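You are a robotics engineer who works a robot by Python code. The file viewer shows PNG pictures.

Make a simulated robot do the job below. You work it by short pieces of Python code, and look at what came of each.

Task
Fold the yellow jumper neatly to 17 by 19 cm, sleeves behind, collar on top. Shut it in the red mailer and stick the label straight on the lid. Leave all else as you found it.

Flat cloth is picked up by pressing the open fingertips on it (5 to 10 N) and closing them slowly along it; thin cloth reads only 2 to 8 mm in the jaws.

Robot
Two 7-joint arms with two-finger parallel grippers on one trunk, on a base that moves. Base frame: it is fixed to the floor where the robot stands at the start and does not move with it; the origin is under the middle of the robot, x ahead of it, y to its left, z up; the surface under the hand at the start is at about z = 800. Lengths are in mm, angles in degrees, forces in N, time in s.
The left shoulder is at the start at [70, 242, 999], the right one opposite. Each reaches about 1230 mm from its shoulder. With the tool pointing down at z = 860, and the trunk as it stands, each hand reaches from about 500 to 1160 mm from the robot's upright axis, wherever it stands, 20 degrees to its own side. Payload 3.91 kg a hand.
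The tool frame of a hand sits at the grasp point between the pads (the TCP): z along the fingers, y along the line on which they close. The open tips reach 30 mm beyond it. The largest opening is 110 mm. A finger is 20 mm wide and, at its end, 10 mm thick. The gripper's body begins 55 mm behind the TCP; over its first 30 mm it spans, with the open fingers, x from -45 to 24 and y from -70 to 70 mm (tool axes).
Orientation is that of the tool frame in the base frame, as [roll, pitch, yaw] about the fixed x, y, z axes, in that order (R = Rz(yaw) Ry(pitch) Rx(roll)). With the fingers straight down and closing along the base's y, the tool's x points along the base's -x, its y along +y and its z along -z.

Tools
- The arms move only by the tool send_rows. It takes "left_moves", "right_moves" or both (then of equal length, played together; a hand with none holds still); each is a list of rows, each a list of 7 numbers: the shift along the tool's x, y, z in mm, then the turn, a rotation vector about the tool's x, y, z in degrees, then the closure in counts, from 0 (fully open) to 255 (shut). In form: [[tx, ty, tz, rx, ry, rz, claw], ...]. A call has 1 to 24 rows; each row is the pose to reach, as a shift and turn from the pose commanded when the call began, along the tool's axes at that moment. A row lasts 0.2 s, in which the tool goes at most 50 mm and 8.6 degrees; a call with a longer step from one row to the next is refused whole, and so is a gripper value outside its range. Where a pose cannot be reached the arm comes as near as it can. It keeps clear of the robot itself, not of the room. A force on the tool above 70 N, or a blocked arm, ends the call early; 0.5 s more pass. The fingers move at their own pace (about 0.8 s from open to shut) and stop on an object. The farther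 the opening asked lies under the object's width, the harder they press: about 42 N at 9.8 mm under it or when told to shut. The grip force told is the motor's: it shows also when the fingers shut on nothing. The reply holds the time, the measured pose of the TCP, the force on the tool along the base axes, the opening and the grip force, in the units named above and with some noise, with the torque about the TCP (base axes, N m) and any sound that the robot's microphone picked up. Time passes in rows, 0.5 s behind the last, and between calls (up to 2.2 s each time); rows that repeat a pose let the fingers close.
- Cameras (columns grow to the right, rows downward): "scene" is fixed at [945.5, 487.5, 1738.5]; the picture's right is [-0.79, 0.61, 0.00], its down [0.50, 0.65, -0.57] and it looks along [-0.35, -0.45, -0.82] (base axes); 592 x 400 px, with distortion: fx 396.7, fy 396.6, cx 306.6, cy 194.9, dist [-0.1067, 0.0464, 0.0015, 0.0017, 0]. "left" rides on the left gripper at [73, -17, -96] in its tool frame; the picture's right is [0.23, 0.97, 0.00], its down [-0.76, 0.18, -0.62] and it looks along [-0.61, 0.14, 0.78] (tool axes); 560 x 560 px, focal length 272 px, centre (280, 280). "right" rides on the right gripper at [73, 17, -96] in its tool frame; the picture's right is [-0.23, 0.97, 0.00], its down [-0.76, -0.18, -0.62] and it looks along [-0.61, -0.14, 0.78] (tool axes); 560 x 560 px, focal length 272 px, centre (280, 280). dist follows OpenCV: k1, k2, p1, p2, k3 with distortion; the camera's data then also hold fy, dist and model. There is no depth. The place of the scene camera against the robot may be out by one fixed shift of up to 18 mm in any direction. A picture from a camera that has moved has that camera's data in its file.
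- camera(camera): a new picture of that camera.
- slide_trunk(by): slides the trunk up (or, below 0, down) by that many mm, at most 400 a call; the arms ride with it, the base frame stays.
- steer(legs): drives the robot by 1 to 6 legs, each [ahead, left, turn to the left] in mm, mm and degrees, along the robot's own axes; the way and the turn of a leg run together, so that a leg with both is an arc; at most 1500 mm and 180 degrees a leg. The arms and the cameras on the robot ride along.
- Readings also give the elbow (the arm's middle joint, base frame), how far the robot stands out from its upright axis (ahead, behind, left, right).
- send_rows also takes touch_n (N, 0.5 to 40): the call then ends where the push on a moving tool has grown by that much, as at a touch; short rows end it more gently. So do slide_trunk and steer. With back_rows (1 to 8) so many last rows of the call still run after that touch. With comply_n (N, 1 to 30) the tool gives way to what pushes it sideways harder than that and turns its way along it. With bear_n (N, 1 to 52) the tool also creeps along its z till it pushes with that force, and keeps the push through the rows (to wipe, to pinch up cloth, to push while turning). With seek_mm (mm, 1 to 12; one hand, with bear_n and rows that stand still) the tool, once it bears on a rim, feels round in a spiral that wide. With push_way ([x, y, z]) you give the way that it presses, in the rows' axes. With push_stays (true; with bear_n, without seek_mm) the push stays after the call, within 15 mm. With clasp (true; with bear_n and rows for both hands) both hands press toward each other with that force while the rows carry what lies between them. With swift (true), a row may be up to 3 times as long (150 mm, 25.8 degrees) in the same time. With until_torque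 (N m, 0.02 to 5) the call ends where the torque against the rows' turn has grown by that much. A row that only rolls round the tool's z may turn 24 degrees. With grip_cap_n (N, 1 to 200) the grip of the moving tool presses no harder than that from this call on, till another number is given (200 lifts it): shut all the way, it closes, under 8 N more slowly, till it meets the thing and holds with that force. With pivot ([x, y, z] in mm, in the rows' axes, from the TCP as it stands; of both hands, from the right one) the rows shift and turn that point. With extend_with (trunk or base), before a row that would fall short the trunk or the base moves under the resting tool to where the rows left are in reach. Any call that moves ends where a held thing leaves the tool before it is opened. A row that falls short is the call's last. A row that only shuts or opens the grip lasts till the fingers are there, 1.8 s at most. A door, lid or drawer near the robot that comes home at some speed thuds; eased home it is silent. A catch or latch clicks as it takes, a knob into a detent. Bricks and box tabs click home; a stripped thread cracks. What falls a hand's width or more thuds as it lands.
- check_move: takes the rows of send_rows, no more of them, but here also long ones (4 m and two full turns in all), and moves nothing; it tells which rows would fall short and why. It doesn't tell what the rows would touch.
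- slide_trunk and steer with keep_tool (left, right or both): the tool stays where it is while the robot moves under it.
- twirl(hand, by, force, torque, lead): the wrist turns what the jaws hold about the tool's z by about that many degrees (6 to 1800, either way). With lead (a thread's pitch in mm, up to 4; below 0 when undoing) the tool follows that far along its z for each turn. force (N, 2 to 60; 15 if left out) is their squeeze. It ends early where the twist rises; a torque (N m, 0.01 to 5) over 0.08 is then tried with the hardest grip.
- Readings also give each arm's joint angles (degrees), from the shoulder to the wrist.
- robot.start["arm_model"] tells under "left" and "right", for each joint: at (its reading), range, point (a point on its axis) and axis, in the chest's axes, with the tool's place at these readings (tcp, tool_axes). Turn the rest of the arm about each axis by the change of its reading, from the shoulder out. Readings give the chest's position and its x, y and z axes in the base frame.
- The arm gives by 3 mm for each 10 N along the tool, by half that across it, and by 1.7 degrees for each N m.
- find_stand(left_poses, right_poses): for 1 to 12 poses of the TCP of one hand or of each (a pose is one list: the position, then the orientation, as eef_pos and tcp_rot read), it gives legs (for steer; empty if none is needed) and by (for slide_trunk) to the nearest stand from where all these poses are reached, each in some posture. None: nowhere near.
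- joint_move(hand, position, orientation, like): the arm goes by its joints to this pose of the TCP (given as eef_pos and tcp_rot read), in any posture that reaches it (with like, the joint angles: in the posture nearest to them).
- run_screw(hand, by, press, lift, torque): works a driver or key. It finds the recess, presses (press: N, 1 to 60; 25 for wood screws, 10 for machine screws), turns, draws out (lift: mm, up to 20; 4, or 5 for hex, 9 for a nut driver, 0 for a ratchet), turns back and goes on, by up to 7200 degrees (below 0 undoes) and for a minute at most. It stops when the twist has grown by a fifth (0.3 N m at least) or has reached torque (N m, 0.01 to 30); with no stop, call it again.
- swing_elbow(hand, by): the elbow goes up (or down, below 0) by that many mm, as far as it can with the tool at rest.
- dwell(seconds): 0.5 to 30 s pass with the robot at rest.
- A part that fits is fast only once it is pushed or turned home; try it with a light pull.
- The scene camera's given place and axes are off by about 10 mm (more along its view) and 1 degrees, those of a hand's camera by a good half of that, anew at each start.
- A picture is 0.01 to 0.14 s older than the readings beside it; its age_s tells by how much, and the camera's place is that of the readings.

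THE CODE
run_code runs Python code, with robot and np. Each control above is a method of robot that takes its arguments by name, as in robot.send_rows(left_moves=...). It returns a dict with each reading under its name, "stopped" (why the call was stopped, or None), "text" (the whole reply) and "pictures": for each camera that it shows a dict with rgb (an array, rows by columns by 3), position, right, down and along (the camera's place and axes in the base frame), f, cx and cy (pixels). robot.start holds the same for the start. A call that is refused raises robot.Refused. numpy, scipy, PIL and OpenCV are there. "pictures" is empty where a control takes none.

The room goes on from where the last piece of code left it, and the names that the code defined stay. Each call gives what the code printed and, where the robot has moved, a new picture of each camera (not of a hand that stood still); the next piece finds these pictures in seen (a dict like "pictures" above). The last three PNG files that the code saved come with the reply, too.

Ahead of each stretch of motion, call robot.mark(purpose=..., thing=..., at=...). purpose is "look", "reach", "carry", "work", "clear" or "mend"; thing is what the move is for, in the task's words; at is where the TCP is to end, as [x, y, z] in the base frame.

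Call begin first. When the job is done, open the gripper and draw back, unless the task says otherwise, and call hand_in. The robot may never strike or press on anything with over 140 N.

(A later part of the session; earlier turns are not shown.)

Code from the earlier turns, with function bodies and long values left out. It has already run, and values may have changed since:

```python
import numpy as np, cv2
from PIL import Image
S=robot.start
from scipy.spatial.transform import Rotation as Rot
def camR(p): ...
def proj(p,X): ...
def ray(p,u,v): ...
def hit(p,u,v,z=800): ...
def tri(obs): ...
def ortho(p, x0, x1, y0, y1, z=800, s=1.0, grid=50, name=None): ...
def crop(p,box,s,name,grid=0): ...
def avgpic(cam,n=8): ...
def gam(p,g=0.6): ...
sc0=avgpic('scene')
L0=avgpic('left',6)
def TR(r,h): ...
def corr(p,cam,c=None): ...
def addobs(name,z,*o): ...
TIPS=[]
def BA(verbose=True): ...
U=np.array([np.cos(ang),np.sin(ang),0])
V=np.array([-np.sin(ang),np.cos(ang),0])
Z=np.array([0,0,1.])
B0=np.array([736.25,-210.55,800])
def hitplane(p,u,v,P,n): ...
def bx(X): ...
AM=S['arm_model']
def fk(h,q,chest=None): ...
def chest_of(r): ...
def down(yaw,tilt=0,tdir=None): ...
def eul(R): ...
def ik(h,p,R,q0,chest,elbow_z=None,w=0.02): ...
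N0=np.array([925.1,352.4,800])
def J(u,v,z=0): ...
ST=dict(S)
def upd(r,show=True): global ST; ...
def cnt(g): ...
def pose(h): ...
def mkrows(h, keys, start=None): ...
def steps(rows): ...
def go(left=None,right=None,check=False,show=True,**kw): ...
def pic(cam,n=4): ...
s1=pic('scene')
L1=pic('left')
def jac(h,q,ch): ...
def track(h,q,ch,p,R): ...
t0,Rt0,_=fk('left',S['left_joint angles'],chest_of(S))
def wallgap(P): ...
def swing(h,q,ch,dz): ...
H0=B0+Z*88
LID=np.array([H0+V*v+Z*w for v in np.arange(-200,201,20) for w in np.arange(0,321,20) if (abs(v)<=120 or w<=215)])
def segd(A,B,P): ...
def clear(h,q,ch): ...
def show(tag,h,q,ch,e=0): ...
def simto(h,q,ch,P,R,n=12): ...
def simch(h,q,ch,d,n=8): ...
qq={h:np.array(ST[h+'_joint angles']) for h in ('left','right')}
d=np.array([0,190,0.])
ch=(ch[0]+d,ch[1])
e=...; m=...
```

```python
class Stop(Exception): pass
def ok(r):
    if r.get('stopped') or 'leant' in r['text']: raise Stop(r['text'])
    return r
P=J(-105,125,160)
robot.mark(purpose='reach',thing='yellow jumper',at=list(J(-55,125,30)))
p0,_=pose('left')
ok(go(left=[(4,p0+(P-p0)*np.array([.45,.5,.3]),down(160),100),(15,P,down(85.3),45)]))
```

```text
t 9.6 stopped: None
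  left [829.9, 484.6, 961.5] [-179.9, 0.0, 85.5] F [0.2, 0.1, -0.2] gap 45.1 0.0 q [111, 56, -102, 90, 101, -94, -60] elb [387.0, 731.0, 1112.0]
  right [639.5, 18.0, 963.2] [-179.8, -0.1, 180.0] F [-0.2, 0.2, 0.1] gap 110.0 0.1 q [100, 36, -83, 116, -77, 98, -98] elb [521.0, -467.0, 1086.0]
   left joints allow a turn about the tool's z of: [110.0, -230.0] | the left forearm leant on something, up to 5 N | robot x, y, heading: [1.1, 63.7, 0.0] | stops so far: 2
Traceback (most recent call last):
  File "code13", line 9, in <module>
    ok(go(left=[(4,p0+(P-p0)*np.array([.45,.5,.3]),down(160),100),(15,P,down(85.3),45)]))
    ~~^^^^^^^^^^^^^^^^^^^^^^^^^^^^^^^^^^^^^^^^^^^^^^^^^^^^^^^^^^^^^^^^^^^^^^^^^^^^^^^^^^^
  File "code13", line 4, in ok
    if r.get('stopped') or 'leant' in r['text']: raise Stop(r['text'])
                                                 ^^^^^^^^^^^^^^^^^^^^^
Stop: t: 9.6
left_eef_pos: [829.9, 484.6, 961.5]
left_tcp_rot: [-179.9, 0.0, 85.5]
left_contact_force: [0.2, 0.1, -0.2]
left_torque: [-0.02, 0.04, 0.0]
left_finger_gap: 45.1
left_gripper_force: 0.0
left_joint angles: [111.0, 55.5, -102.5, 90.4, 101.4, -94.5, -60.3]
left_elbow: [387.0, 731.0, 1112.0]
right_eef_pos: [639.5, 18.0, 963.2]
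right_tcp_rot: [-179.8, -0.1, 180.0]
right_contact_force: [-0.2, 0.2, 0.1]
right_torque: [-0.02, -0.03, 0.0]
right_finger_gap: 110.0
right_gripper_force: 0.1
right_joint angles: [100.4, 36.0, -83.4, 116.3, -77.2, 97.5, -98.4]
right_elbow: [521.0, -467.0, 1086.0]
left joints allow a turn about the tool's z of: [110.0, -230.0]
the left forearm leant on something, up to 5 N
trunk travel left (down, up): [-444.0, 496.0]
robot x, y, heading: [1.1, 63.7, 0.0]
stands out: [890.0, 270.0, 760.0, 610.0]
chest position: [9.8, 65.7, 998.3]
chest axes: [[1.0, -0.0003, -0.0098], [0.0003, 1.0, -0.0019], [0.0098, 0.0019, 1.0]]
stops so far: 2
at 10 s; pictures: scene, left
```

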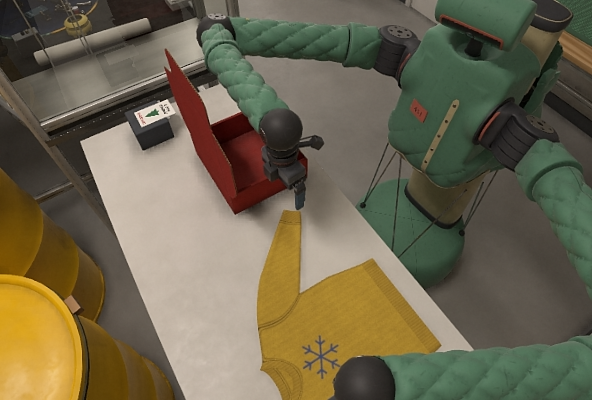

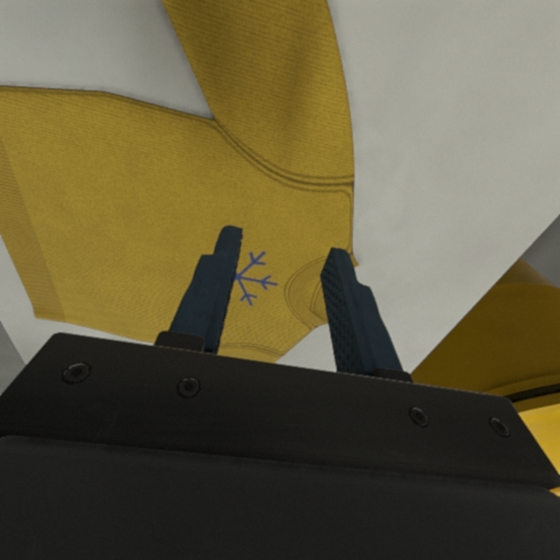

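```python
L2raw=avgpic('left',4); ST2=dict(ST); sc2raw=avgpic('scene',6)
ok(upd(robot.slide_trunk(by=370,keep_tool='both')))
ok(upd(robot.swing_elbow(hand='left',by=-350)))
ch=chest_of(ST)
for h in ('left','right'): show('now',h,np.array(ST[h+'_joint angles']),ch)
```

```text
t 15.9 stopped: None
  left [829.8, 484.4, 961.1] [-179.9, 0.1, 85.6] F [0.3, -0.2, -0.1] gap 45.1 0.2 q [89, 53, -111, 89, 90, -68, -59] elb [419.9, 720.0, 1349.0]
  right [639.2, 18.3, 962.8] [-179.8, -0.2, 180.0] F [-0.3, -0.1, 0.2] gap 110.0 0.0 q [78, 35, -100, 114, -107, 79, -98] elb [522.0, -461.0, 1268.0]
   robot x, y, heading: [1.1, 63.7, 0.0] | stops so far: 2
t 19.3 stopped: None
  left [829.2, 483.8, 961.4] [179.9, 0.1, 85.1] F [0.2, 0.3, -0.5] gap 45.1 0.0 q [33, 30, -15, 89, 37, -112, -81] elb [355.0, 572.0, 992.0]
  right [639.4, 17.9, 962.9] [-179.9, -0.2, 180.0] F [-0.1, -0.1, 0.1] gap 110.0 0.1 q [78, 35, -100, 114, -106, 79, -98] elb [522.0, -460.0, 1267.0]
   robot x, y, heading: [1.1, 63.8, 0.0] | stops so far: 2
now left [33, 30, -15, 89, 37, -112, -81] {'wall': 285, 'lid': 498, 'elb': [359, 572, 992]} 0
now right [78, 35, -100, 114, -106, 79, -98] {'wall': 818, 'lid': 122, 'elb': [527, -461, 1265]} 0
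at 19 s; pictures: scene
```

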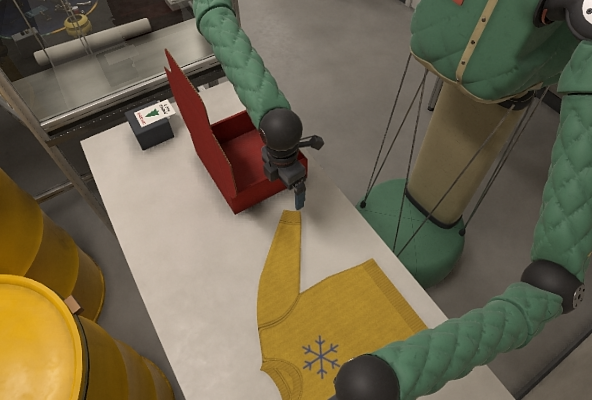

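```python
ch=chest_of(ST); qL=np.array(ST['left_joint angles']); qR=np.array(ST['right_joint angles'])
d=np.array([0,150,0.]); qL=simch('left',qL,ch,d); ch=(ch[0]+d,ch[1]); show('drive','left',qL,ch)
best=None
for q7 in (-75,75):
    q,e,pts=ik('right',J(-75,-125,130),down(-94.7),np.array([33,5,-15,75,20,-105,q7]),ch,elbow_z=965); show('tgt','right',q,ch,e)
    if best is None or e<best[1]: best=(q,e)
qT=best[0]
tL=fk('left',qL,ch)
a=fk('right',qR,ch)[0]; b=fk('right',qT,ch)[0]
for s in np.linspace(0,1,11):
    q=qR+(qT-qR)*s; t,R,p=fk('right',q,ch); print(round(s,1),np.round(t),np.round(p[5]),np.round(R[:,2],2),clear('right',q,ch),int(segd(a,b,t[None])),int(min(segd(tL[2][5],tL[0],t[None]),segd(tL[2][3],tL[2][5],t[None]))))
for h,sg,q in (('left',1,qL),('right',-1,qT)):
    y0=-4.7+90*sg
    for tag,P,R in [('grasp',J(-55,125*sg,30),down(y0)),('lift',J(-20,125*sg,400),down(y0,35,U)),('lay',J(-350,125*sg,35),down(y0,30,U)),('up',J(-280,135*sg,130),down(y0+30*sg,10,U)),('cuff',J(-20,200*sg,30),down(175)),('cross',J(-60,-50*sg,40),down(175))]:
        q,e,m=simto(h,q,ch,P,R); show(tag,h,q,ch,e); print('    min',m)
```

```text
drive left [35, 23, -22, 92, 34, -115, -71] {'wall': 204, 'lid': 498, 'elb': [389, 650, 973]} 0
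tgt right [39, 1, -32, 80, 21, -112, -52] {'wall': 583, 'lid': 161, 'elb': [437, -19, 965]} 0.0
tgt right [39, 1, -32, 80, 22, -112, -51] {'wall': 583, 'lid': 160, 'elb': [437, -20, 965]} 0.0
0.0 [633. 167. 969.] [ 633.  166. 1159.] [ 0.  0. -1.] {'wall': 668, 'lid': 166, 'elb': [527, -311, 1265]} 0 368
0.1 [ 629.  284. 1004.] [ 653.  200. 1172.] [-0.13  0.44 -0.89] {'wall': 632, 'lid': 159, 'elb': [535, -282, 1234]} 120 274
0.2 [ 645.  381. 1076.] [ 673.  229. 1187.] [-0.15  0.8  -0.58] {'wall': 602, 'lid': 155, 'elb': [540, -253, 1202]} 233 161
0.3 [ 690.  438. 1164.] [ 693.  252. 1200.] [-0.02  0.98 -0.19] {'wall': 577, 'lid': 155, 'elb': [540, -224, 1170]} 324 98
0.4 [ 763.  449. 1240.] [ 715.  268. 1211.] [0.26 0.95 0.16] {'wall': 559, 'lid': 158, 'elb': [537, -194, 1137]} 380 103
0.5 [ 849.  418. 1276.] [ 737.  277. 1217.] [0.59 0.74 0.31] {'wall': 549, 'lid': 153, 'elb': [529, -165, 1105]} 391 134
0.6 [ 926.  362. 1257.] [ 761.  279. 1216.] [0.87 0.44 0.21] {'wall': 545, 'lid': 148, 'elb': [518, -135, 1074]} 361 185
0.7 [ 971.  304. 1187.] [ 784.  274. 1208.] [ 0.98  0.15 -0.11] {'wall': 547, 'lid': 148, 'elb': [502, -106, 1044]} 296 233
0.8 [ 968.  260. 1090.] [ 806.  265. 1190.] [ 0.85 -0.02 -0.53] {'wall': 555, 'lid': 151, 'elb': [484, -76, 1015]} 206 265
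0.9 [919. 239. 995.] [ 826.  251. 1161.] [ 0.49 -0.06 -0.87] {'wall': 567, 'lid': 156, 'elb': [462, -47, 989]} 102 261
1.0 [840. 234. 930.] [ 840.  234. 1120.] [-0. -0. -1.] {'wall': 583, 'lid': 161, 'elb': [437, -19, 965]} 0 252
grasp left [35, 19, -26, 73, 30, -100, -77] {'wall': 237, 'lid': 508, 'elb': [401, 617, 968]} 0.2
    min (206, 498)
lift left [45, 23, -19, 99, 28, -100, -72] {'wall': 195, 'lid': 528, 'elb': [456, 653, 1039]} 0.0
    min (195, 506)
lay left [-7, 33, -15, 123, 18, -77, -65] {'wall': 143, 'lid': 545, 'elb': [55, 739, 908]} 0.2
    min (143, 501)
up left [11, 22, -9, 117, 25, -112, -45] {'wall': 217, 'lid': 529, 'elb': [205, 653, 882]} 0.0
    min (149, 529)
cuff left [37, 8, -1, 64, 7, -101, -8] {'wall': 257, 'lid': 554, 'elb': [425, 527, 962]} 0.2
    min (228, 529)
cross left [31, -6, -9, 75, 0, -106, 5] {'wall': 459, 'lid': 333, 'elb': [380, 396, 925]} 0.3
    min (278, 333)
grasp right [37, 0, -33, 69, 20, -101, -54] {'wall': 583, 'lid': 158, 'elb': [428, -13, 958]} 0.1
    min (583, 158)
lift right [51, 4, -35, 95, 10, -107, -51] {'wall': 583, 'lid': 172, 'elb': [512, -45, 1048]} 0.0
    min (583, 156)
lay right [12, 14, -52, 116, -7, -96, -34] {'wall': 583, 'lid': 330, 'elb': [207, -135, 853]} 0.2
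    min (583, 180)
up right [19, 4, -36, 112, 9, -115, -16] {'wall': 593, 'lid': 280, 'elb': [280, -46, 867]} 13.0
    min (582, 280)
cuff right [34, -7, -11, 68, 1, -103, 18] {'wall': 658, 'lid': 130, 'elb': [407, 41, 946]} 0.1
    min (597, 130)
cross right [40, -22, -17, 52, -5, -96, 32] {'wall': 407, 'lid': 320, 'elb': [423, 181, 1011]} 0.0
    min (407, 147)
at 19 s; pictures: none, as the robot has not moved
```

```python
robot.mark(purpose='reach',thing='yellow jumper',at=list(J(-55,-125,30)))
ok(upd(robot.steer(legs=[[0,150,0]],keep_tool='left')))
R3raw=avgpic('right',4); ST3=dict(ST); sc3raw=avgpic('scene',6)
try:
    ok(upd(robot.joint_move(hand='right',position=list(J(-85,-125,150)),orientation=[180,0,-94.7],like=[42,4,-38,82,26,-111,-50])))
except robot.Refused as e: print('refused',e)
```

```text
t 22.7 stopped: None
  left [828.3, 484.8, 962.0] [179.9, -0.2, 85.2] F [0.1, 0.2, 0.0] gap 45.1 0.1 q [34, 21, -21, 92, 32, -116, -73] elb [382.0, 640.0, 968.0]
  right [639.3, 167.9, 963.3] [-179.8, -0.1, -179.9] F [-0.3, 0.1, 0.3] gap 110.0 0.1 q [78, 35, -100, 114, -107, 79, -98] elb [523.0, -311.0, 1267.0]
   robot x, y, heading: [2.0, 209.0, -0.0] | stops so far: 2
t 29.3 stopped: None
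  left [828.3, 484.7, 962.2] [179.9, -0.2, 85.2] F [-0.1, -0.1, 0.2] gap 45.1 0.0 q [34, 21, -21, 92, 32, -116, -72] elb [382.0, 640.0, 968.0]
  right [830.0, 235.1, 950.2] [180.0, -0.2, -94.5] F [0.0, 0.0, 0.0] gap 110.0 0.0 q [40, 4, -36, 84, 27, -114, -47] elb [443.0, -49.0, 976.0]
   robot x, y, heading: [2.0, 208.8, -0.0] | stops so far: 2
at 29 s; pictures: scene, right
```

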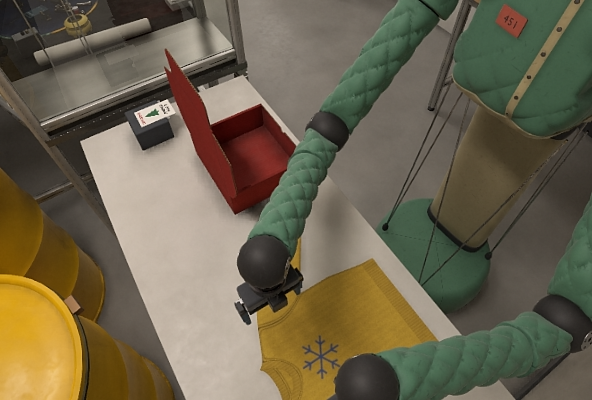

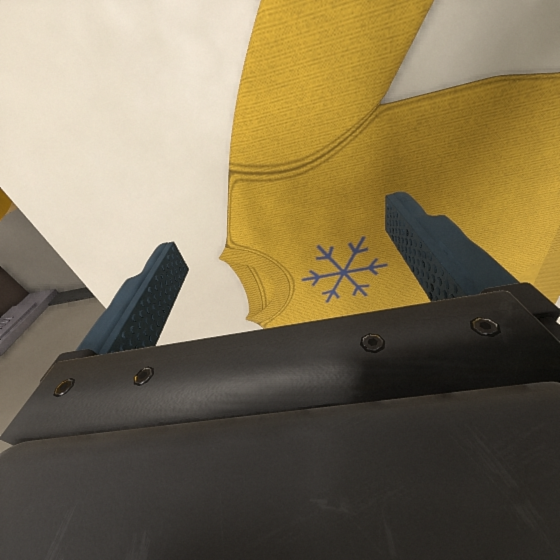

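```python
R4raw=avgpic('right',5); L4raw=avgpic('left',5); ST4=dict(ST); sc4raw=avgpic('scene',10)
crop(R4raw,(200,60,460,340),5,'a.png',grid=10)
crop(L4raw,(140,90,400,370),5,'b.png',grid=10)
crop(gam(sc4raw),(115,40,315,225),7,'c.png',grid=10)
```

```text
at 29 s; pictures: a.png, b.png, c.png
```

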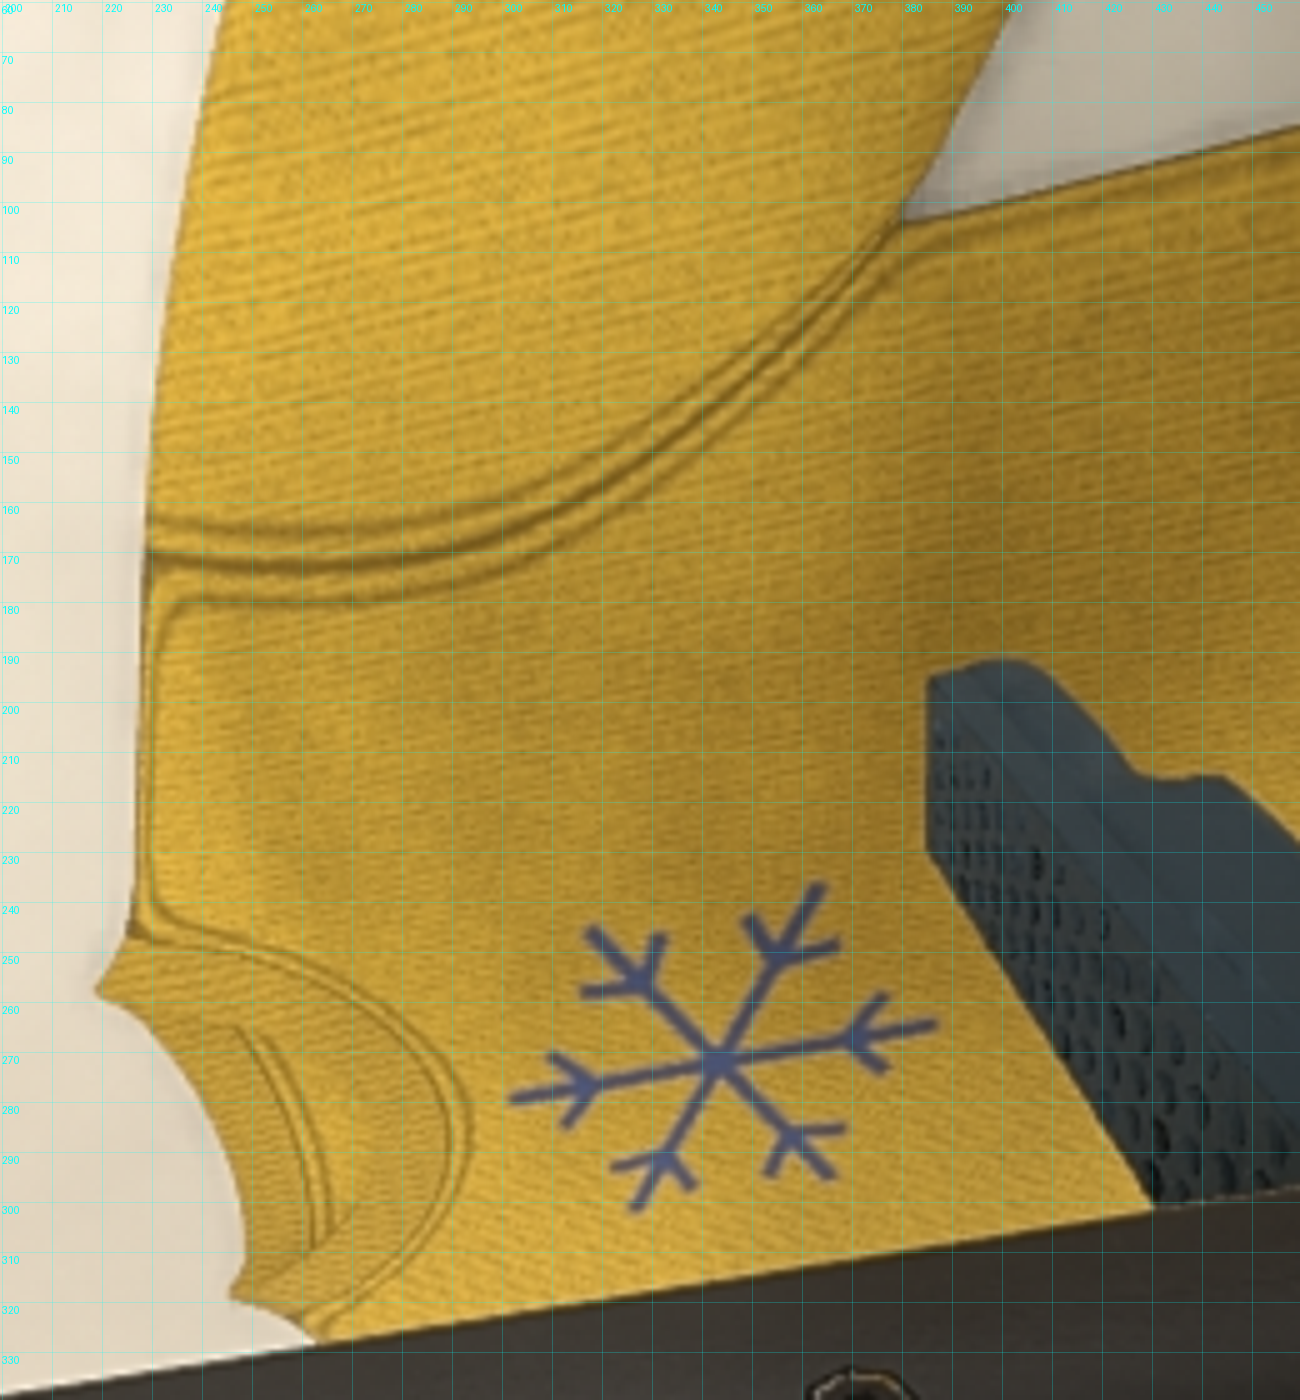

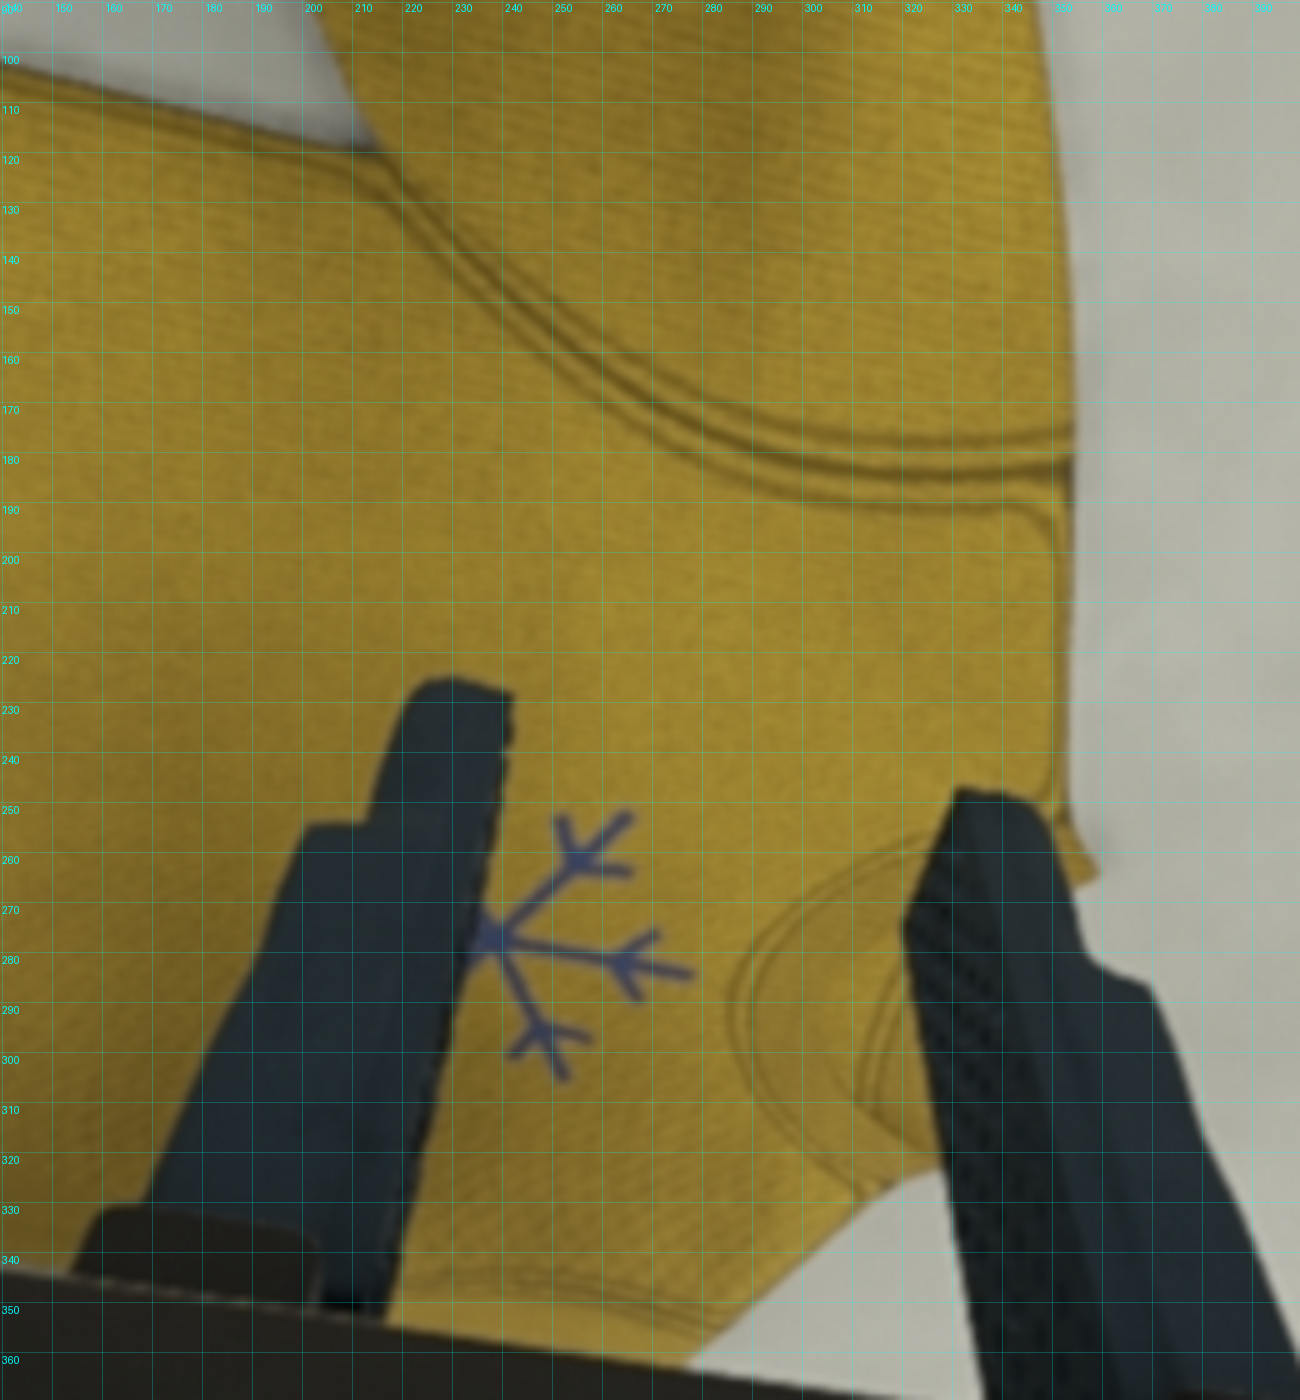

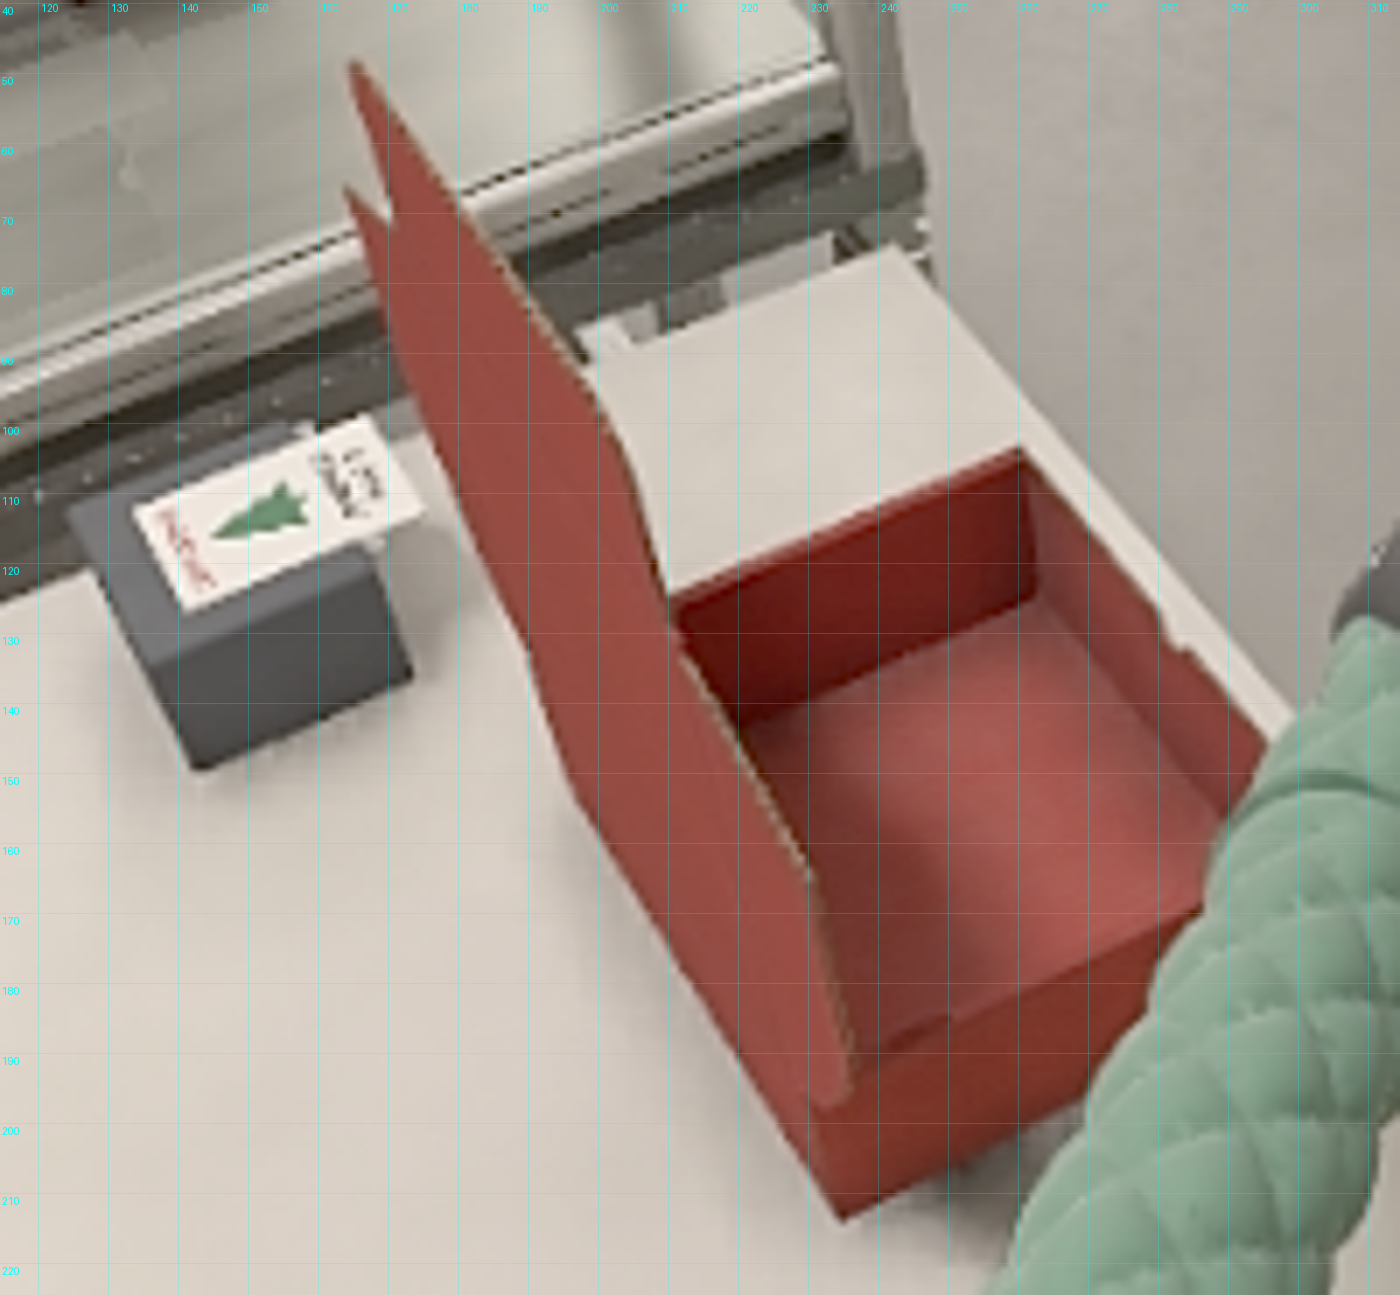

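```python
addobs('L0',4,('right',R4raw,386.8,264.3))
addobs('L1',4,('right',R4raw,363.8,236.2))
addobs('L2',4,('right',R4raw,366,295.2))
addobs('L3',4,('right',R4raw,326.2,301.8),('left',L4raw,265.8,252.3))
addobs('L4',4,('right',R4raw,317.2,245.2),('left',L4raw,252.8,306))
addobs('L5',4,('right',R4raw,229,170.5),('left',L4raw,286,353.5))
addobs('R2',4,('right',R4raw,380,104))
addobs('flake',4,('right',R4raw,343.2,271.7),('left',L4raw,238,277.3),('scene',sc0,320.4,356))
addobs('flakeT',4,('right',R4raw,301.2,279.6),('left',L4raw,278.5,284.8),('scene',sc0,302.8,368))
addobs('neckR',4,('right',R4raw,218.3,257.5),('scene',sc0,259.8,369))
addobs('neckL',4,('right',R4raw,245.5,318.3),('left',L4raw,359.5,264.5),('left',L0,186,314.5))
addobs('shL',4,('left',L4raw,354,183),('left',L0,249,307))
addobs('pitL',4,('left',L4raw,215.5,120),('left',L0,294,236))
t,R=TR(ST4,'left')
TIPS+= [('left',L4raw,t,R,1,1,22.55,331,247),('left',L4raw,t,R,-1,1,22.55,319.5,275),('left',L4raw,t,R,1,-1,22.55,242.3,228)]
X=BA()
for n in X: d=X[n]-N0; print(n,np.round(X[n],1),np.round([d@U,d@V],1))
```

```text
cost 13.975428298677286 zt 799.6230758612459 tip [ 9.38828366  0.74563256 29.97298401]
scene [ 6.92 -1.44 -8.53  0.53 -0.27  0.25]
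left [-1.54 -4.8  -1.07 -0.03  0.38  0.18]
right [ 0.16  2.73 -0.54  0.33 -0.4  -0.02]
L0 [747.  368.  803.6] [-178.7    1. ]
L1 [767.3 324.4 803.8] [-155.   -40.8]
L2 [774.4 407.2 804.1] [-154.7   42.3]
L3 [822.2 403.2 804.1] [-106.7   42.2]
L4 [815.  320.4 804. ] [-107.1  -40.9]
L5 [872.1 223.9 801.8] [ -42.3 -132.4]
R0 [598.7  24.7 804.3] [-298.4 -353.4]
R1 [632.2  -7.6 803.5] [-262.4 -382.8]
R2 [742.5 213.  803.3] [-170.5 -153.9]
R3 [747.6 -79.5 799.9] [-141.5 -445. ]
flake [794.3 363.4 803.6] [-131.3    0.2]
flakeT [842.4 359.7 804. ] [-83.1   0.5]
neckR [920.6 303.3 803.6] [ -0.5 -49.3]
neckL [928.5 401.7 803.3] [-0.7 49.4]
shL [893.6 489.2 803.3] [-42.6 133.8]
pitL [767.5 521.9 803.4] [-171.  156.]
at 29 s; pictures: none, as the robot has not moved
```

```python
YL,YR=85.3,-94.7
robot.mark(purpose='reach',thing='yellow jumper',at=list(J(-58,114,33)))
ok(go(left=[(4,J(-62,115,75),down(YL),38),(7,J(-58,114,38),down(YL),38)],
      right=[(4,J(-60,-115,75),down(YR),38),(7,J(-58,-114,38),down(YR),38)]))
hold=lambda n,g=None:[(n,None,None,g)]
ok(go(left=hold(6),right=hold(6),bear_n=7))
```

```text
t 31.2 stopped: None
  left [876.6, 470.2, 837.9] [179.9, -0.1, 85.2] F [0.3, 0.0, 0.1] gap 40.0 0.0 q [36, 21, -30, 77, 33, -100, -73] elb [397.0, 632.0, 975.0]
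  right [857.8, 243.4, 837.6] [-179.9, 0.2, -94.9] F [-0.4, -0.1, 0.0] gap 38.1 0.0 q [39, 3, -38, 72, 25, -101, -50] elb [435.0, -35.0, 968.0]
   left joints allow a turn about the tool's z of: [110.0, -220.0] | right joints allow a turn about the tool's z of: [110.0, -140.0] | robot x, y, heading: [2.0, 208.8, -0.0] | stops so far: 2
t 32.5 stopped: None
  left [876.5, 470.3, 832.2] [-179.9, -0.1, 85.2] F [-1.8, 0.3, 8.8] gap 37.2 1.1 q [36, 21, -30, 76, 33, -100, -74] elb [398.0, 630.0, 975.0]
  right [858.5, 243.3, 832.0] [179.9, 0.2, -94.9] F [-1.6, -0.7, 8.3] gap 38.3 0.2 q [39, 3, -38, 70, 25, -100, -50] elb [436.0, -33.0, 969.0]
   left joints allow a turn about the tool's z of: [110.0, -230.0] | right joints allow a turn about the tool's z of: [110.0, -140.0] | robot x, y, heading: [2.0, 208.8, -0.0] | stops so far: 2
at 33 s; pictures: scene, right, left
```

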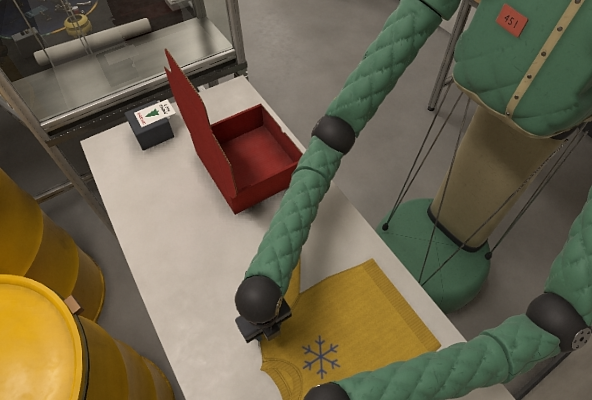

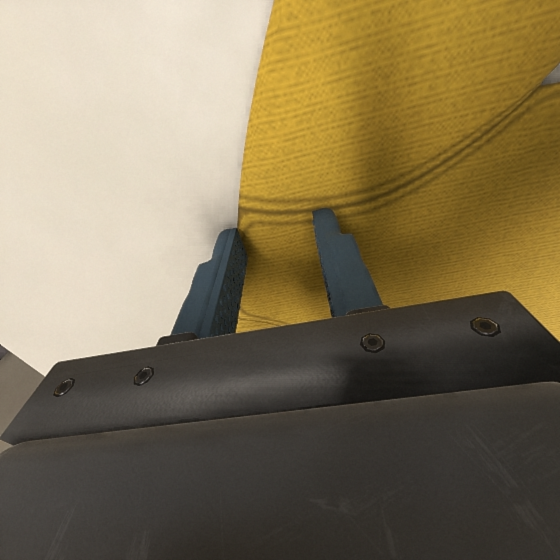

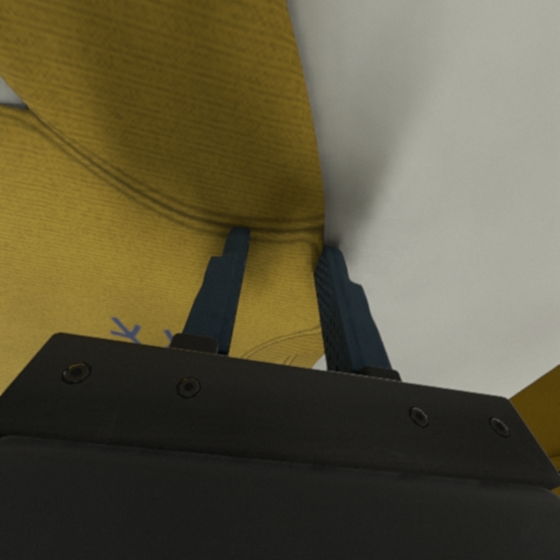

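```python
robot.mark(purpose='work',thing='yellow jumper',at=list(J(-58,114,32)))
cl=[(1,None,None,33),(2,None,None,28),(3,None,None,23),(4,None,None,18),(5,None,None,13),(6,None,None,7),(7,None,None,0),(9,None,None,0)]
ok(go(left=cl,right=cl,bear_n=7))
```

```text
t 45.4 stopped: None
  left [876.8, 470.4, 832.4] [179.9, 0.0, 85.4] F [0.6, -1.1, 5.3] gap 3.7 41.9 q [36, 21, -30, 76, 33, -100, -73] elb [397.0, 631.0, 975.0]
  right [858.5, 243.4, 832.2] [179.9, 0.4, -94.9] F [-0.9, 1.2, 7.1] gap 4.4 11.6 q [39, 3, -38, 71, 26, -100, -50] elb [435.0, -33.0, 968.0]
   left joints allow a turn about the tool's z of: [110.0, -230.0] | right joints allow a turn about the tool's z of: [110.0, -140.0] | robot x, y, heading: [2.0, 208.8, -0.0] | stops so far: 2
at 45 s; pictures: scene, right, left
```

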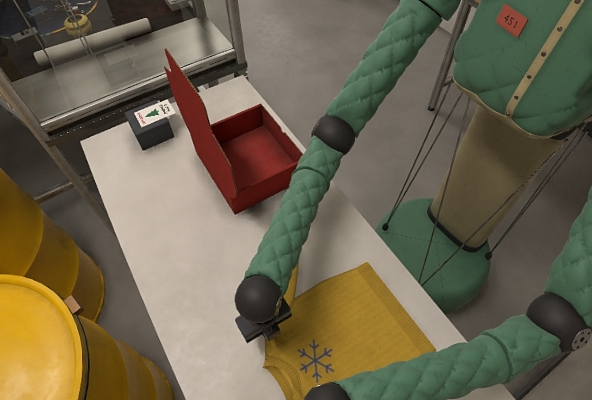

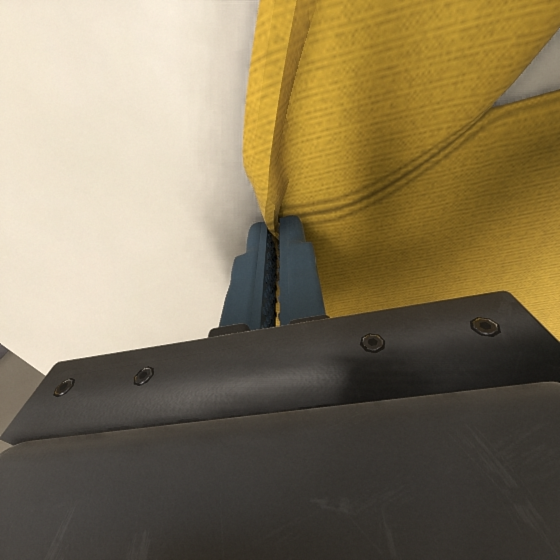

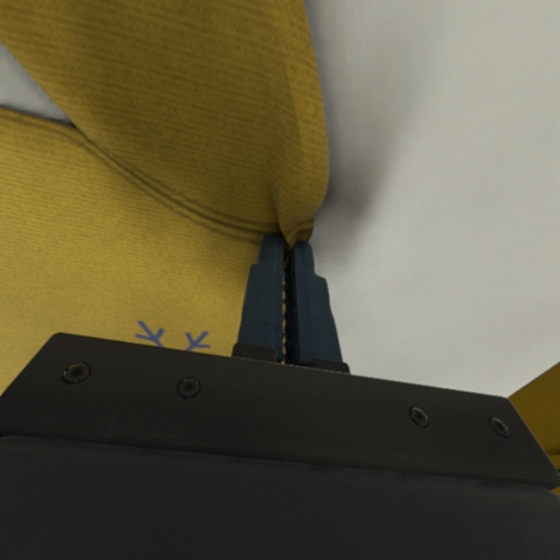

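```python
def tk(n,tip,R,g=None): return (n,np.array(tip)-30*R[:,2],R,g)
def simrows(h,keys,verbose=True):
    rows,_=mkrows(h,keys); p0,R0_=pose(h); ch=chest_of(ST); q=np.array(ST[h+'_joint angles'],float)
    off=fk(h,q,ch)[0]-p0; w=l=1e9; em=0; zl=1e9
    for r in rows:
        q,e,pts=track(h,q,ch,p0+R0_@np.array(r[:3])+off,R0_@Rot.from_rotvec(r[3:6],degrees=True).as_matrix())
        c=clear(h,q,ch); w=min(w,c['wall']); l=min(l,c['lid']); em=max(em,e); zl=min(zl,pts[3][2])
    if verbose: print('sim',h,'steps',steps(rows),'q',np.round(q).astype(int).tolist(),'elb',c['elb'],'wall',w,'lid',l,'zelb',int(zl),'err',round(em,1))
    return w,l,em
def sgo(left=None,right=None,lidmin=75,**kw):
    for h,k in (('left',left),('right',right)):
        if k is not None:
            w,l,e=simrows(h,k)
            if w<105 or l<lidmin or e>6: raise Stop('sim refuses')
    return ok(go(left=left,right=right,**kw))
robot.mark(purpose='carry',thing='yellow jumper',at=list(J(-70,114,230)))
sgo(left=[tk(3,J(-58,114,25),down(YL,3,U)),tk(11,J(-55,114,200),down(YL,22,U))],
    right=[tk(3,J(-58,-114,25),down(YR,3,U)),tk(11,J(-55,-114,200),down(YR,22,U))])
```

```text
sim left steps (np.float64(30.7), np.float64(3.3)) q [36, 26, -24, 98, 31, -99, -68] elb [392, 676, 992] wall 178 lid 490 zelb 975 err 0.3
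sim right steps (np.float64(30.6), np.float64(3.2)) q [43, 7, -40, 93, 17, -105, -44] elb [460, -70, 990] wall 573 lid 155 zelb 967 err 0.3
t 48.2 stopped: None
  left [869.0, 471.6, 1024.6] [158.3, 0.1, 85.2] F [0.4, 0.0, -0.9] gap 3.5 41.6 q [36, 26, -25, 99, 31, -99, -68] elb [386.0, 679.0, 991.0]
  right [850.0, 244.8, 1024.4] [-158.2, -0.3, -94.8] F [-0.3, 0.2, -0.2] gap 4.4 10.7 q [42, 7, -41, 93, 17, -105, -44] elb [455.0, -74.0, 990.0]
   left joints allow a turn about the tool's z of: [120.0, -170.0] | right joints allow a turn about the tool's z of: [90.0, -160.0] | robot x, y, heading: [2.0, 208.8, -0.0] | stops so far: 2
at 48 s; pictures: scene, right, left
```

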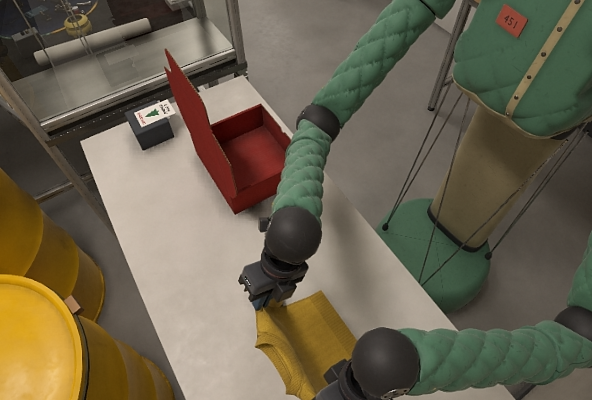

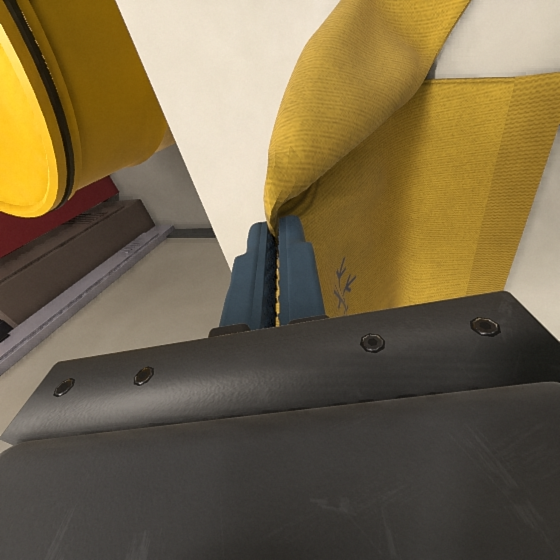

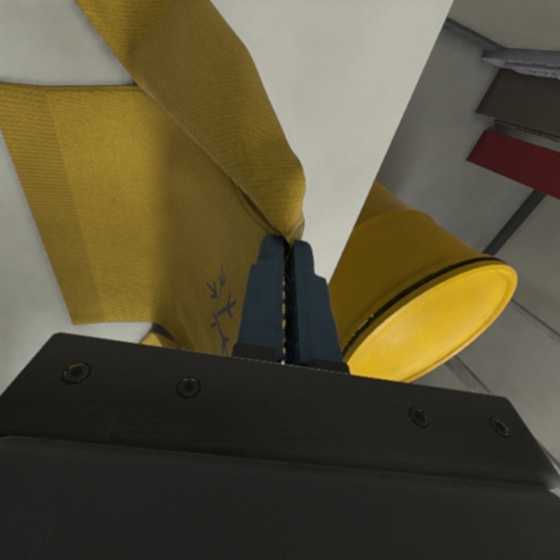

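```python
robot.mark(purpose='carry',thing='yellow jumper',at=list(J(-20,114,380)))
sgo(left=[tk(10,J(-10,114,362),down(YL,40,U))],
    right=[tk(10,J(-10,-114,362),down(YR,40,U))])
def views(n=3,s=2):
    global Pz
    Pz={c:pic(c,n) for c in ('scene','left','right')}
    return Pz
views()
crop(Pz['scene'],(180,170,460,400),5,'a.png')
```

```text
sim left steps (np.float64(16.4), np.float64(1.8)) q [43, 26, -22, 103, 28, -94, -68] elb [436, 680, 1034] wall 170 lid 492 zelb 994 err 0.2
sim right steps (np.float64(16.5), np.float64(1.8)) q [51, 8, -41, 98, 11, -103, -44] elb [513, -81, 1053] wall 573 lid 167 zelb 994 err 0.2
t 50.7 stopped: None
  left [903.4, 468.1, 1184.7] [139.6, -0.2, 85.2] F [0.0, 0.0, -1.3] gap 3.5 41.7 q [43, 26, -22, 104, 28, -94, -68] elb [428.0, 680.0, 1032.0]
  right [885.4, 241.6, 1185.4] [-139.9, 0.2, -94.7] F [0.5, 0.6, -0.4] gap 4.4 10.8 q [51, 8, -41, 99, 11, -103, -44] elb [506.0, -80.0, 1051.0]
   left joints allow a turn about the tool's z of: [130.0, -150.0] | right joints allow a turn about the tool's z of: [100.0, -190.0] | robot x, y, heading: [2.0, 208.8, -0.0] | stops so far: 2
at 51 s; pictures: scene, right, left, a.png
```

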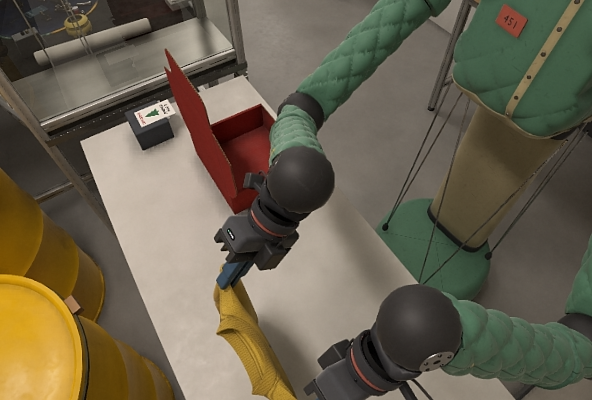

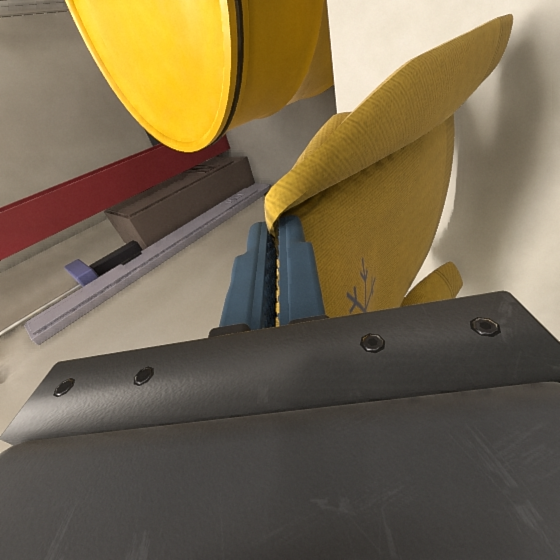

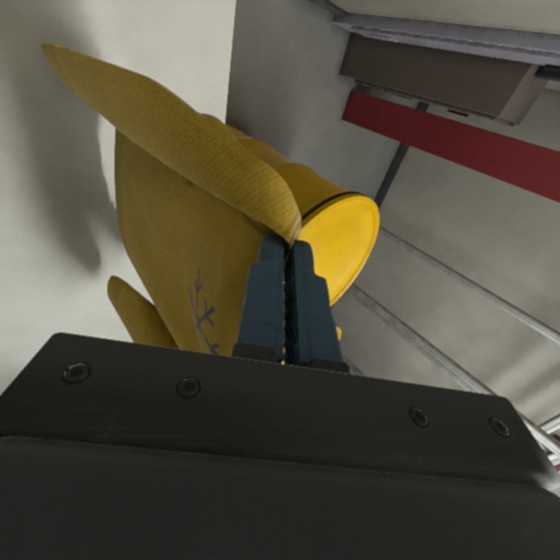

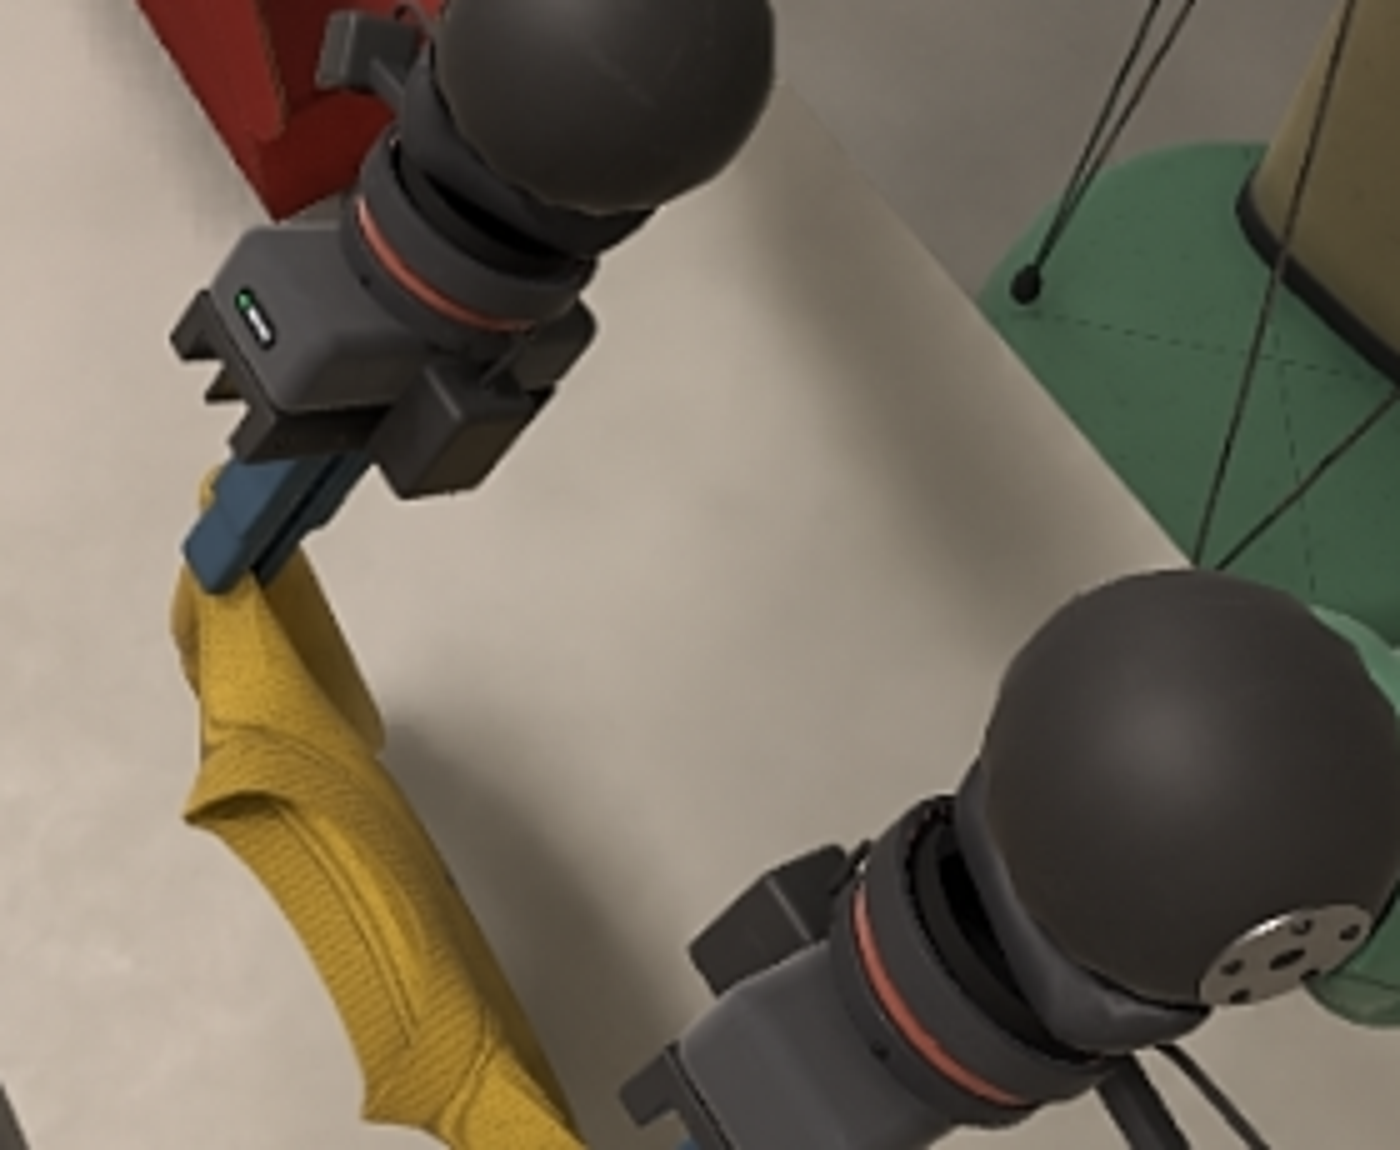

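```python
def uvz(X): d=np.array(X)-N0; return np.round([d@U,d@V,d[2]],0)
Lp,Rp=Pz['left'],Pz['right']
for n,a,b in [('cuffR',(112,277),(511,15)),('cuffL',(42,45),(452,262))]:
    X_,e=tri([(Lp,*a),(Rp,*b)]); print(n,uvz(X_),e)
a=crop(gam(Lp,.7),(0,0,330,360),3,None,grid=20); b=crop(gam(Rp,.8),(230,0,560,360),3,None,grid=20)
def side(ims,name):
    W=sum(i.width for i in ims);H=max(i.height for i in ims); o=Image.new('RGB',(W,H)); x=0
    for i in ims: o.paste(i,(x,0)); x+=i.width
    o.save(name)
side([a,b],'a.png')
```

```text
cuffR [ -38. -165.    3.] [array([-2.6,  0.4]), array([-5.1,  1.5])]
cuffL [-45. 151.   2.] [array([12.1,  3.1]), array([6.5, 1.1])]
at 51 s; pictures: a.png
```

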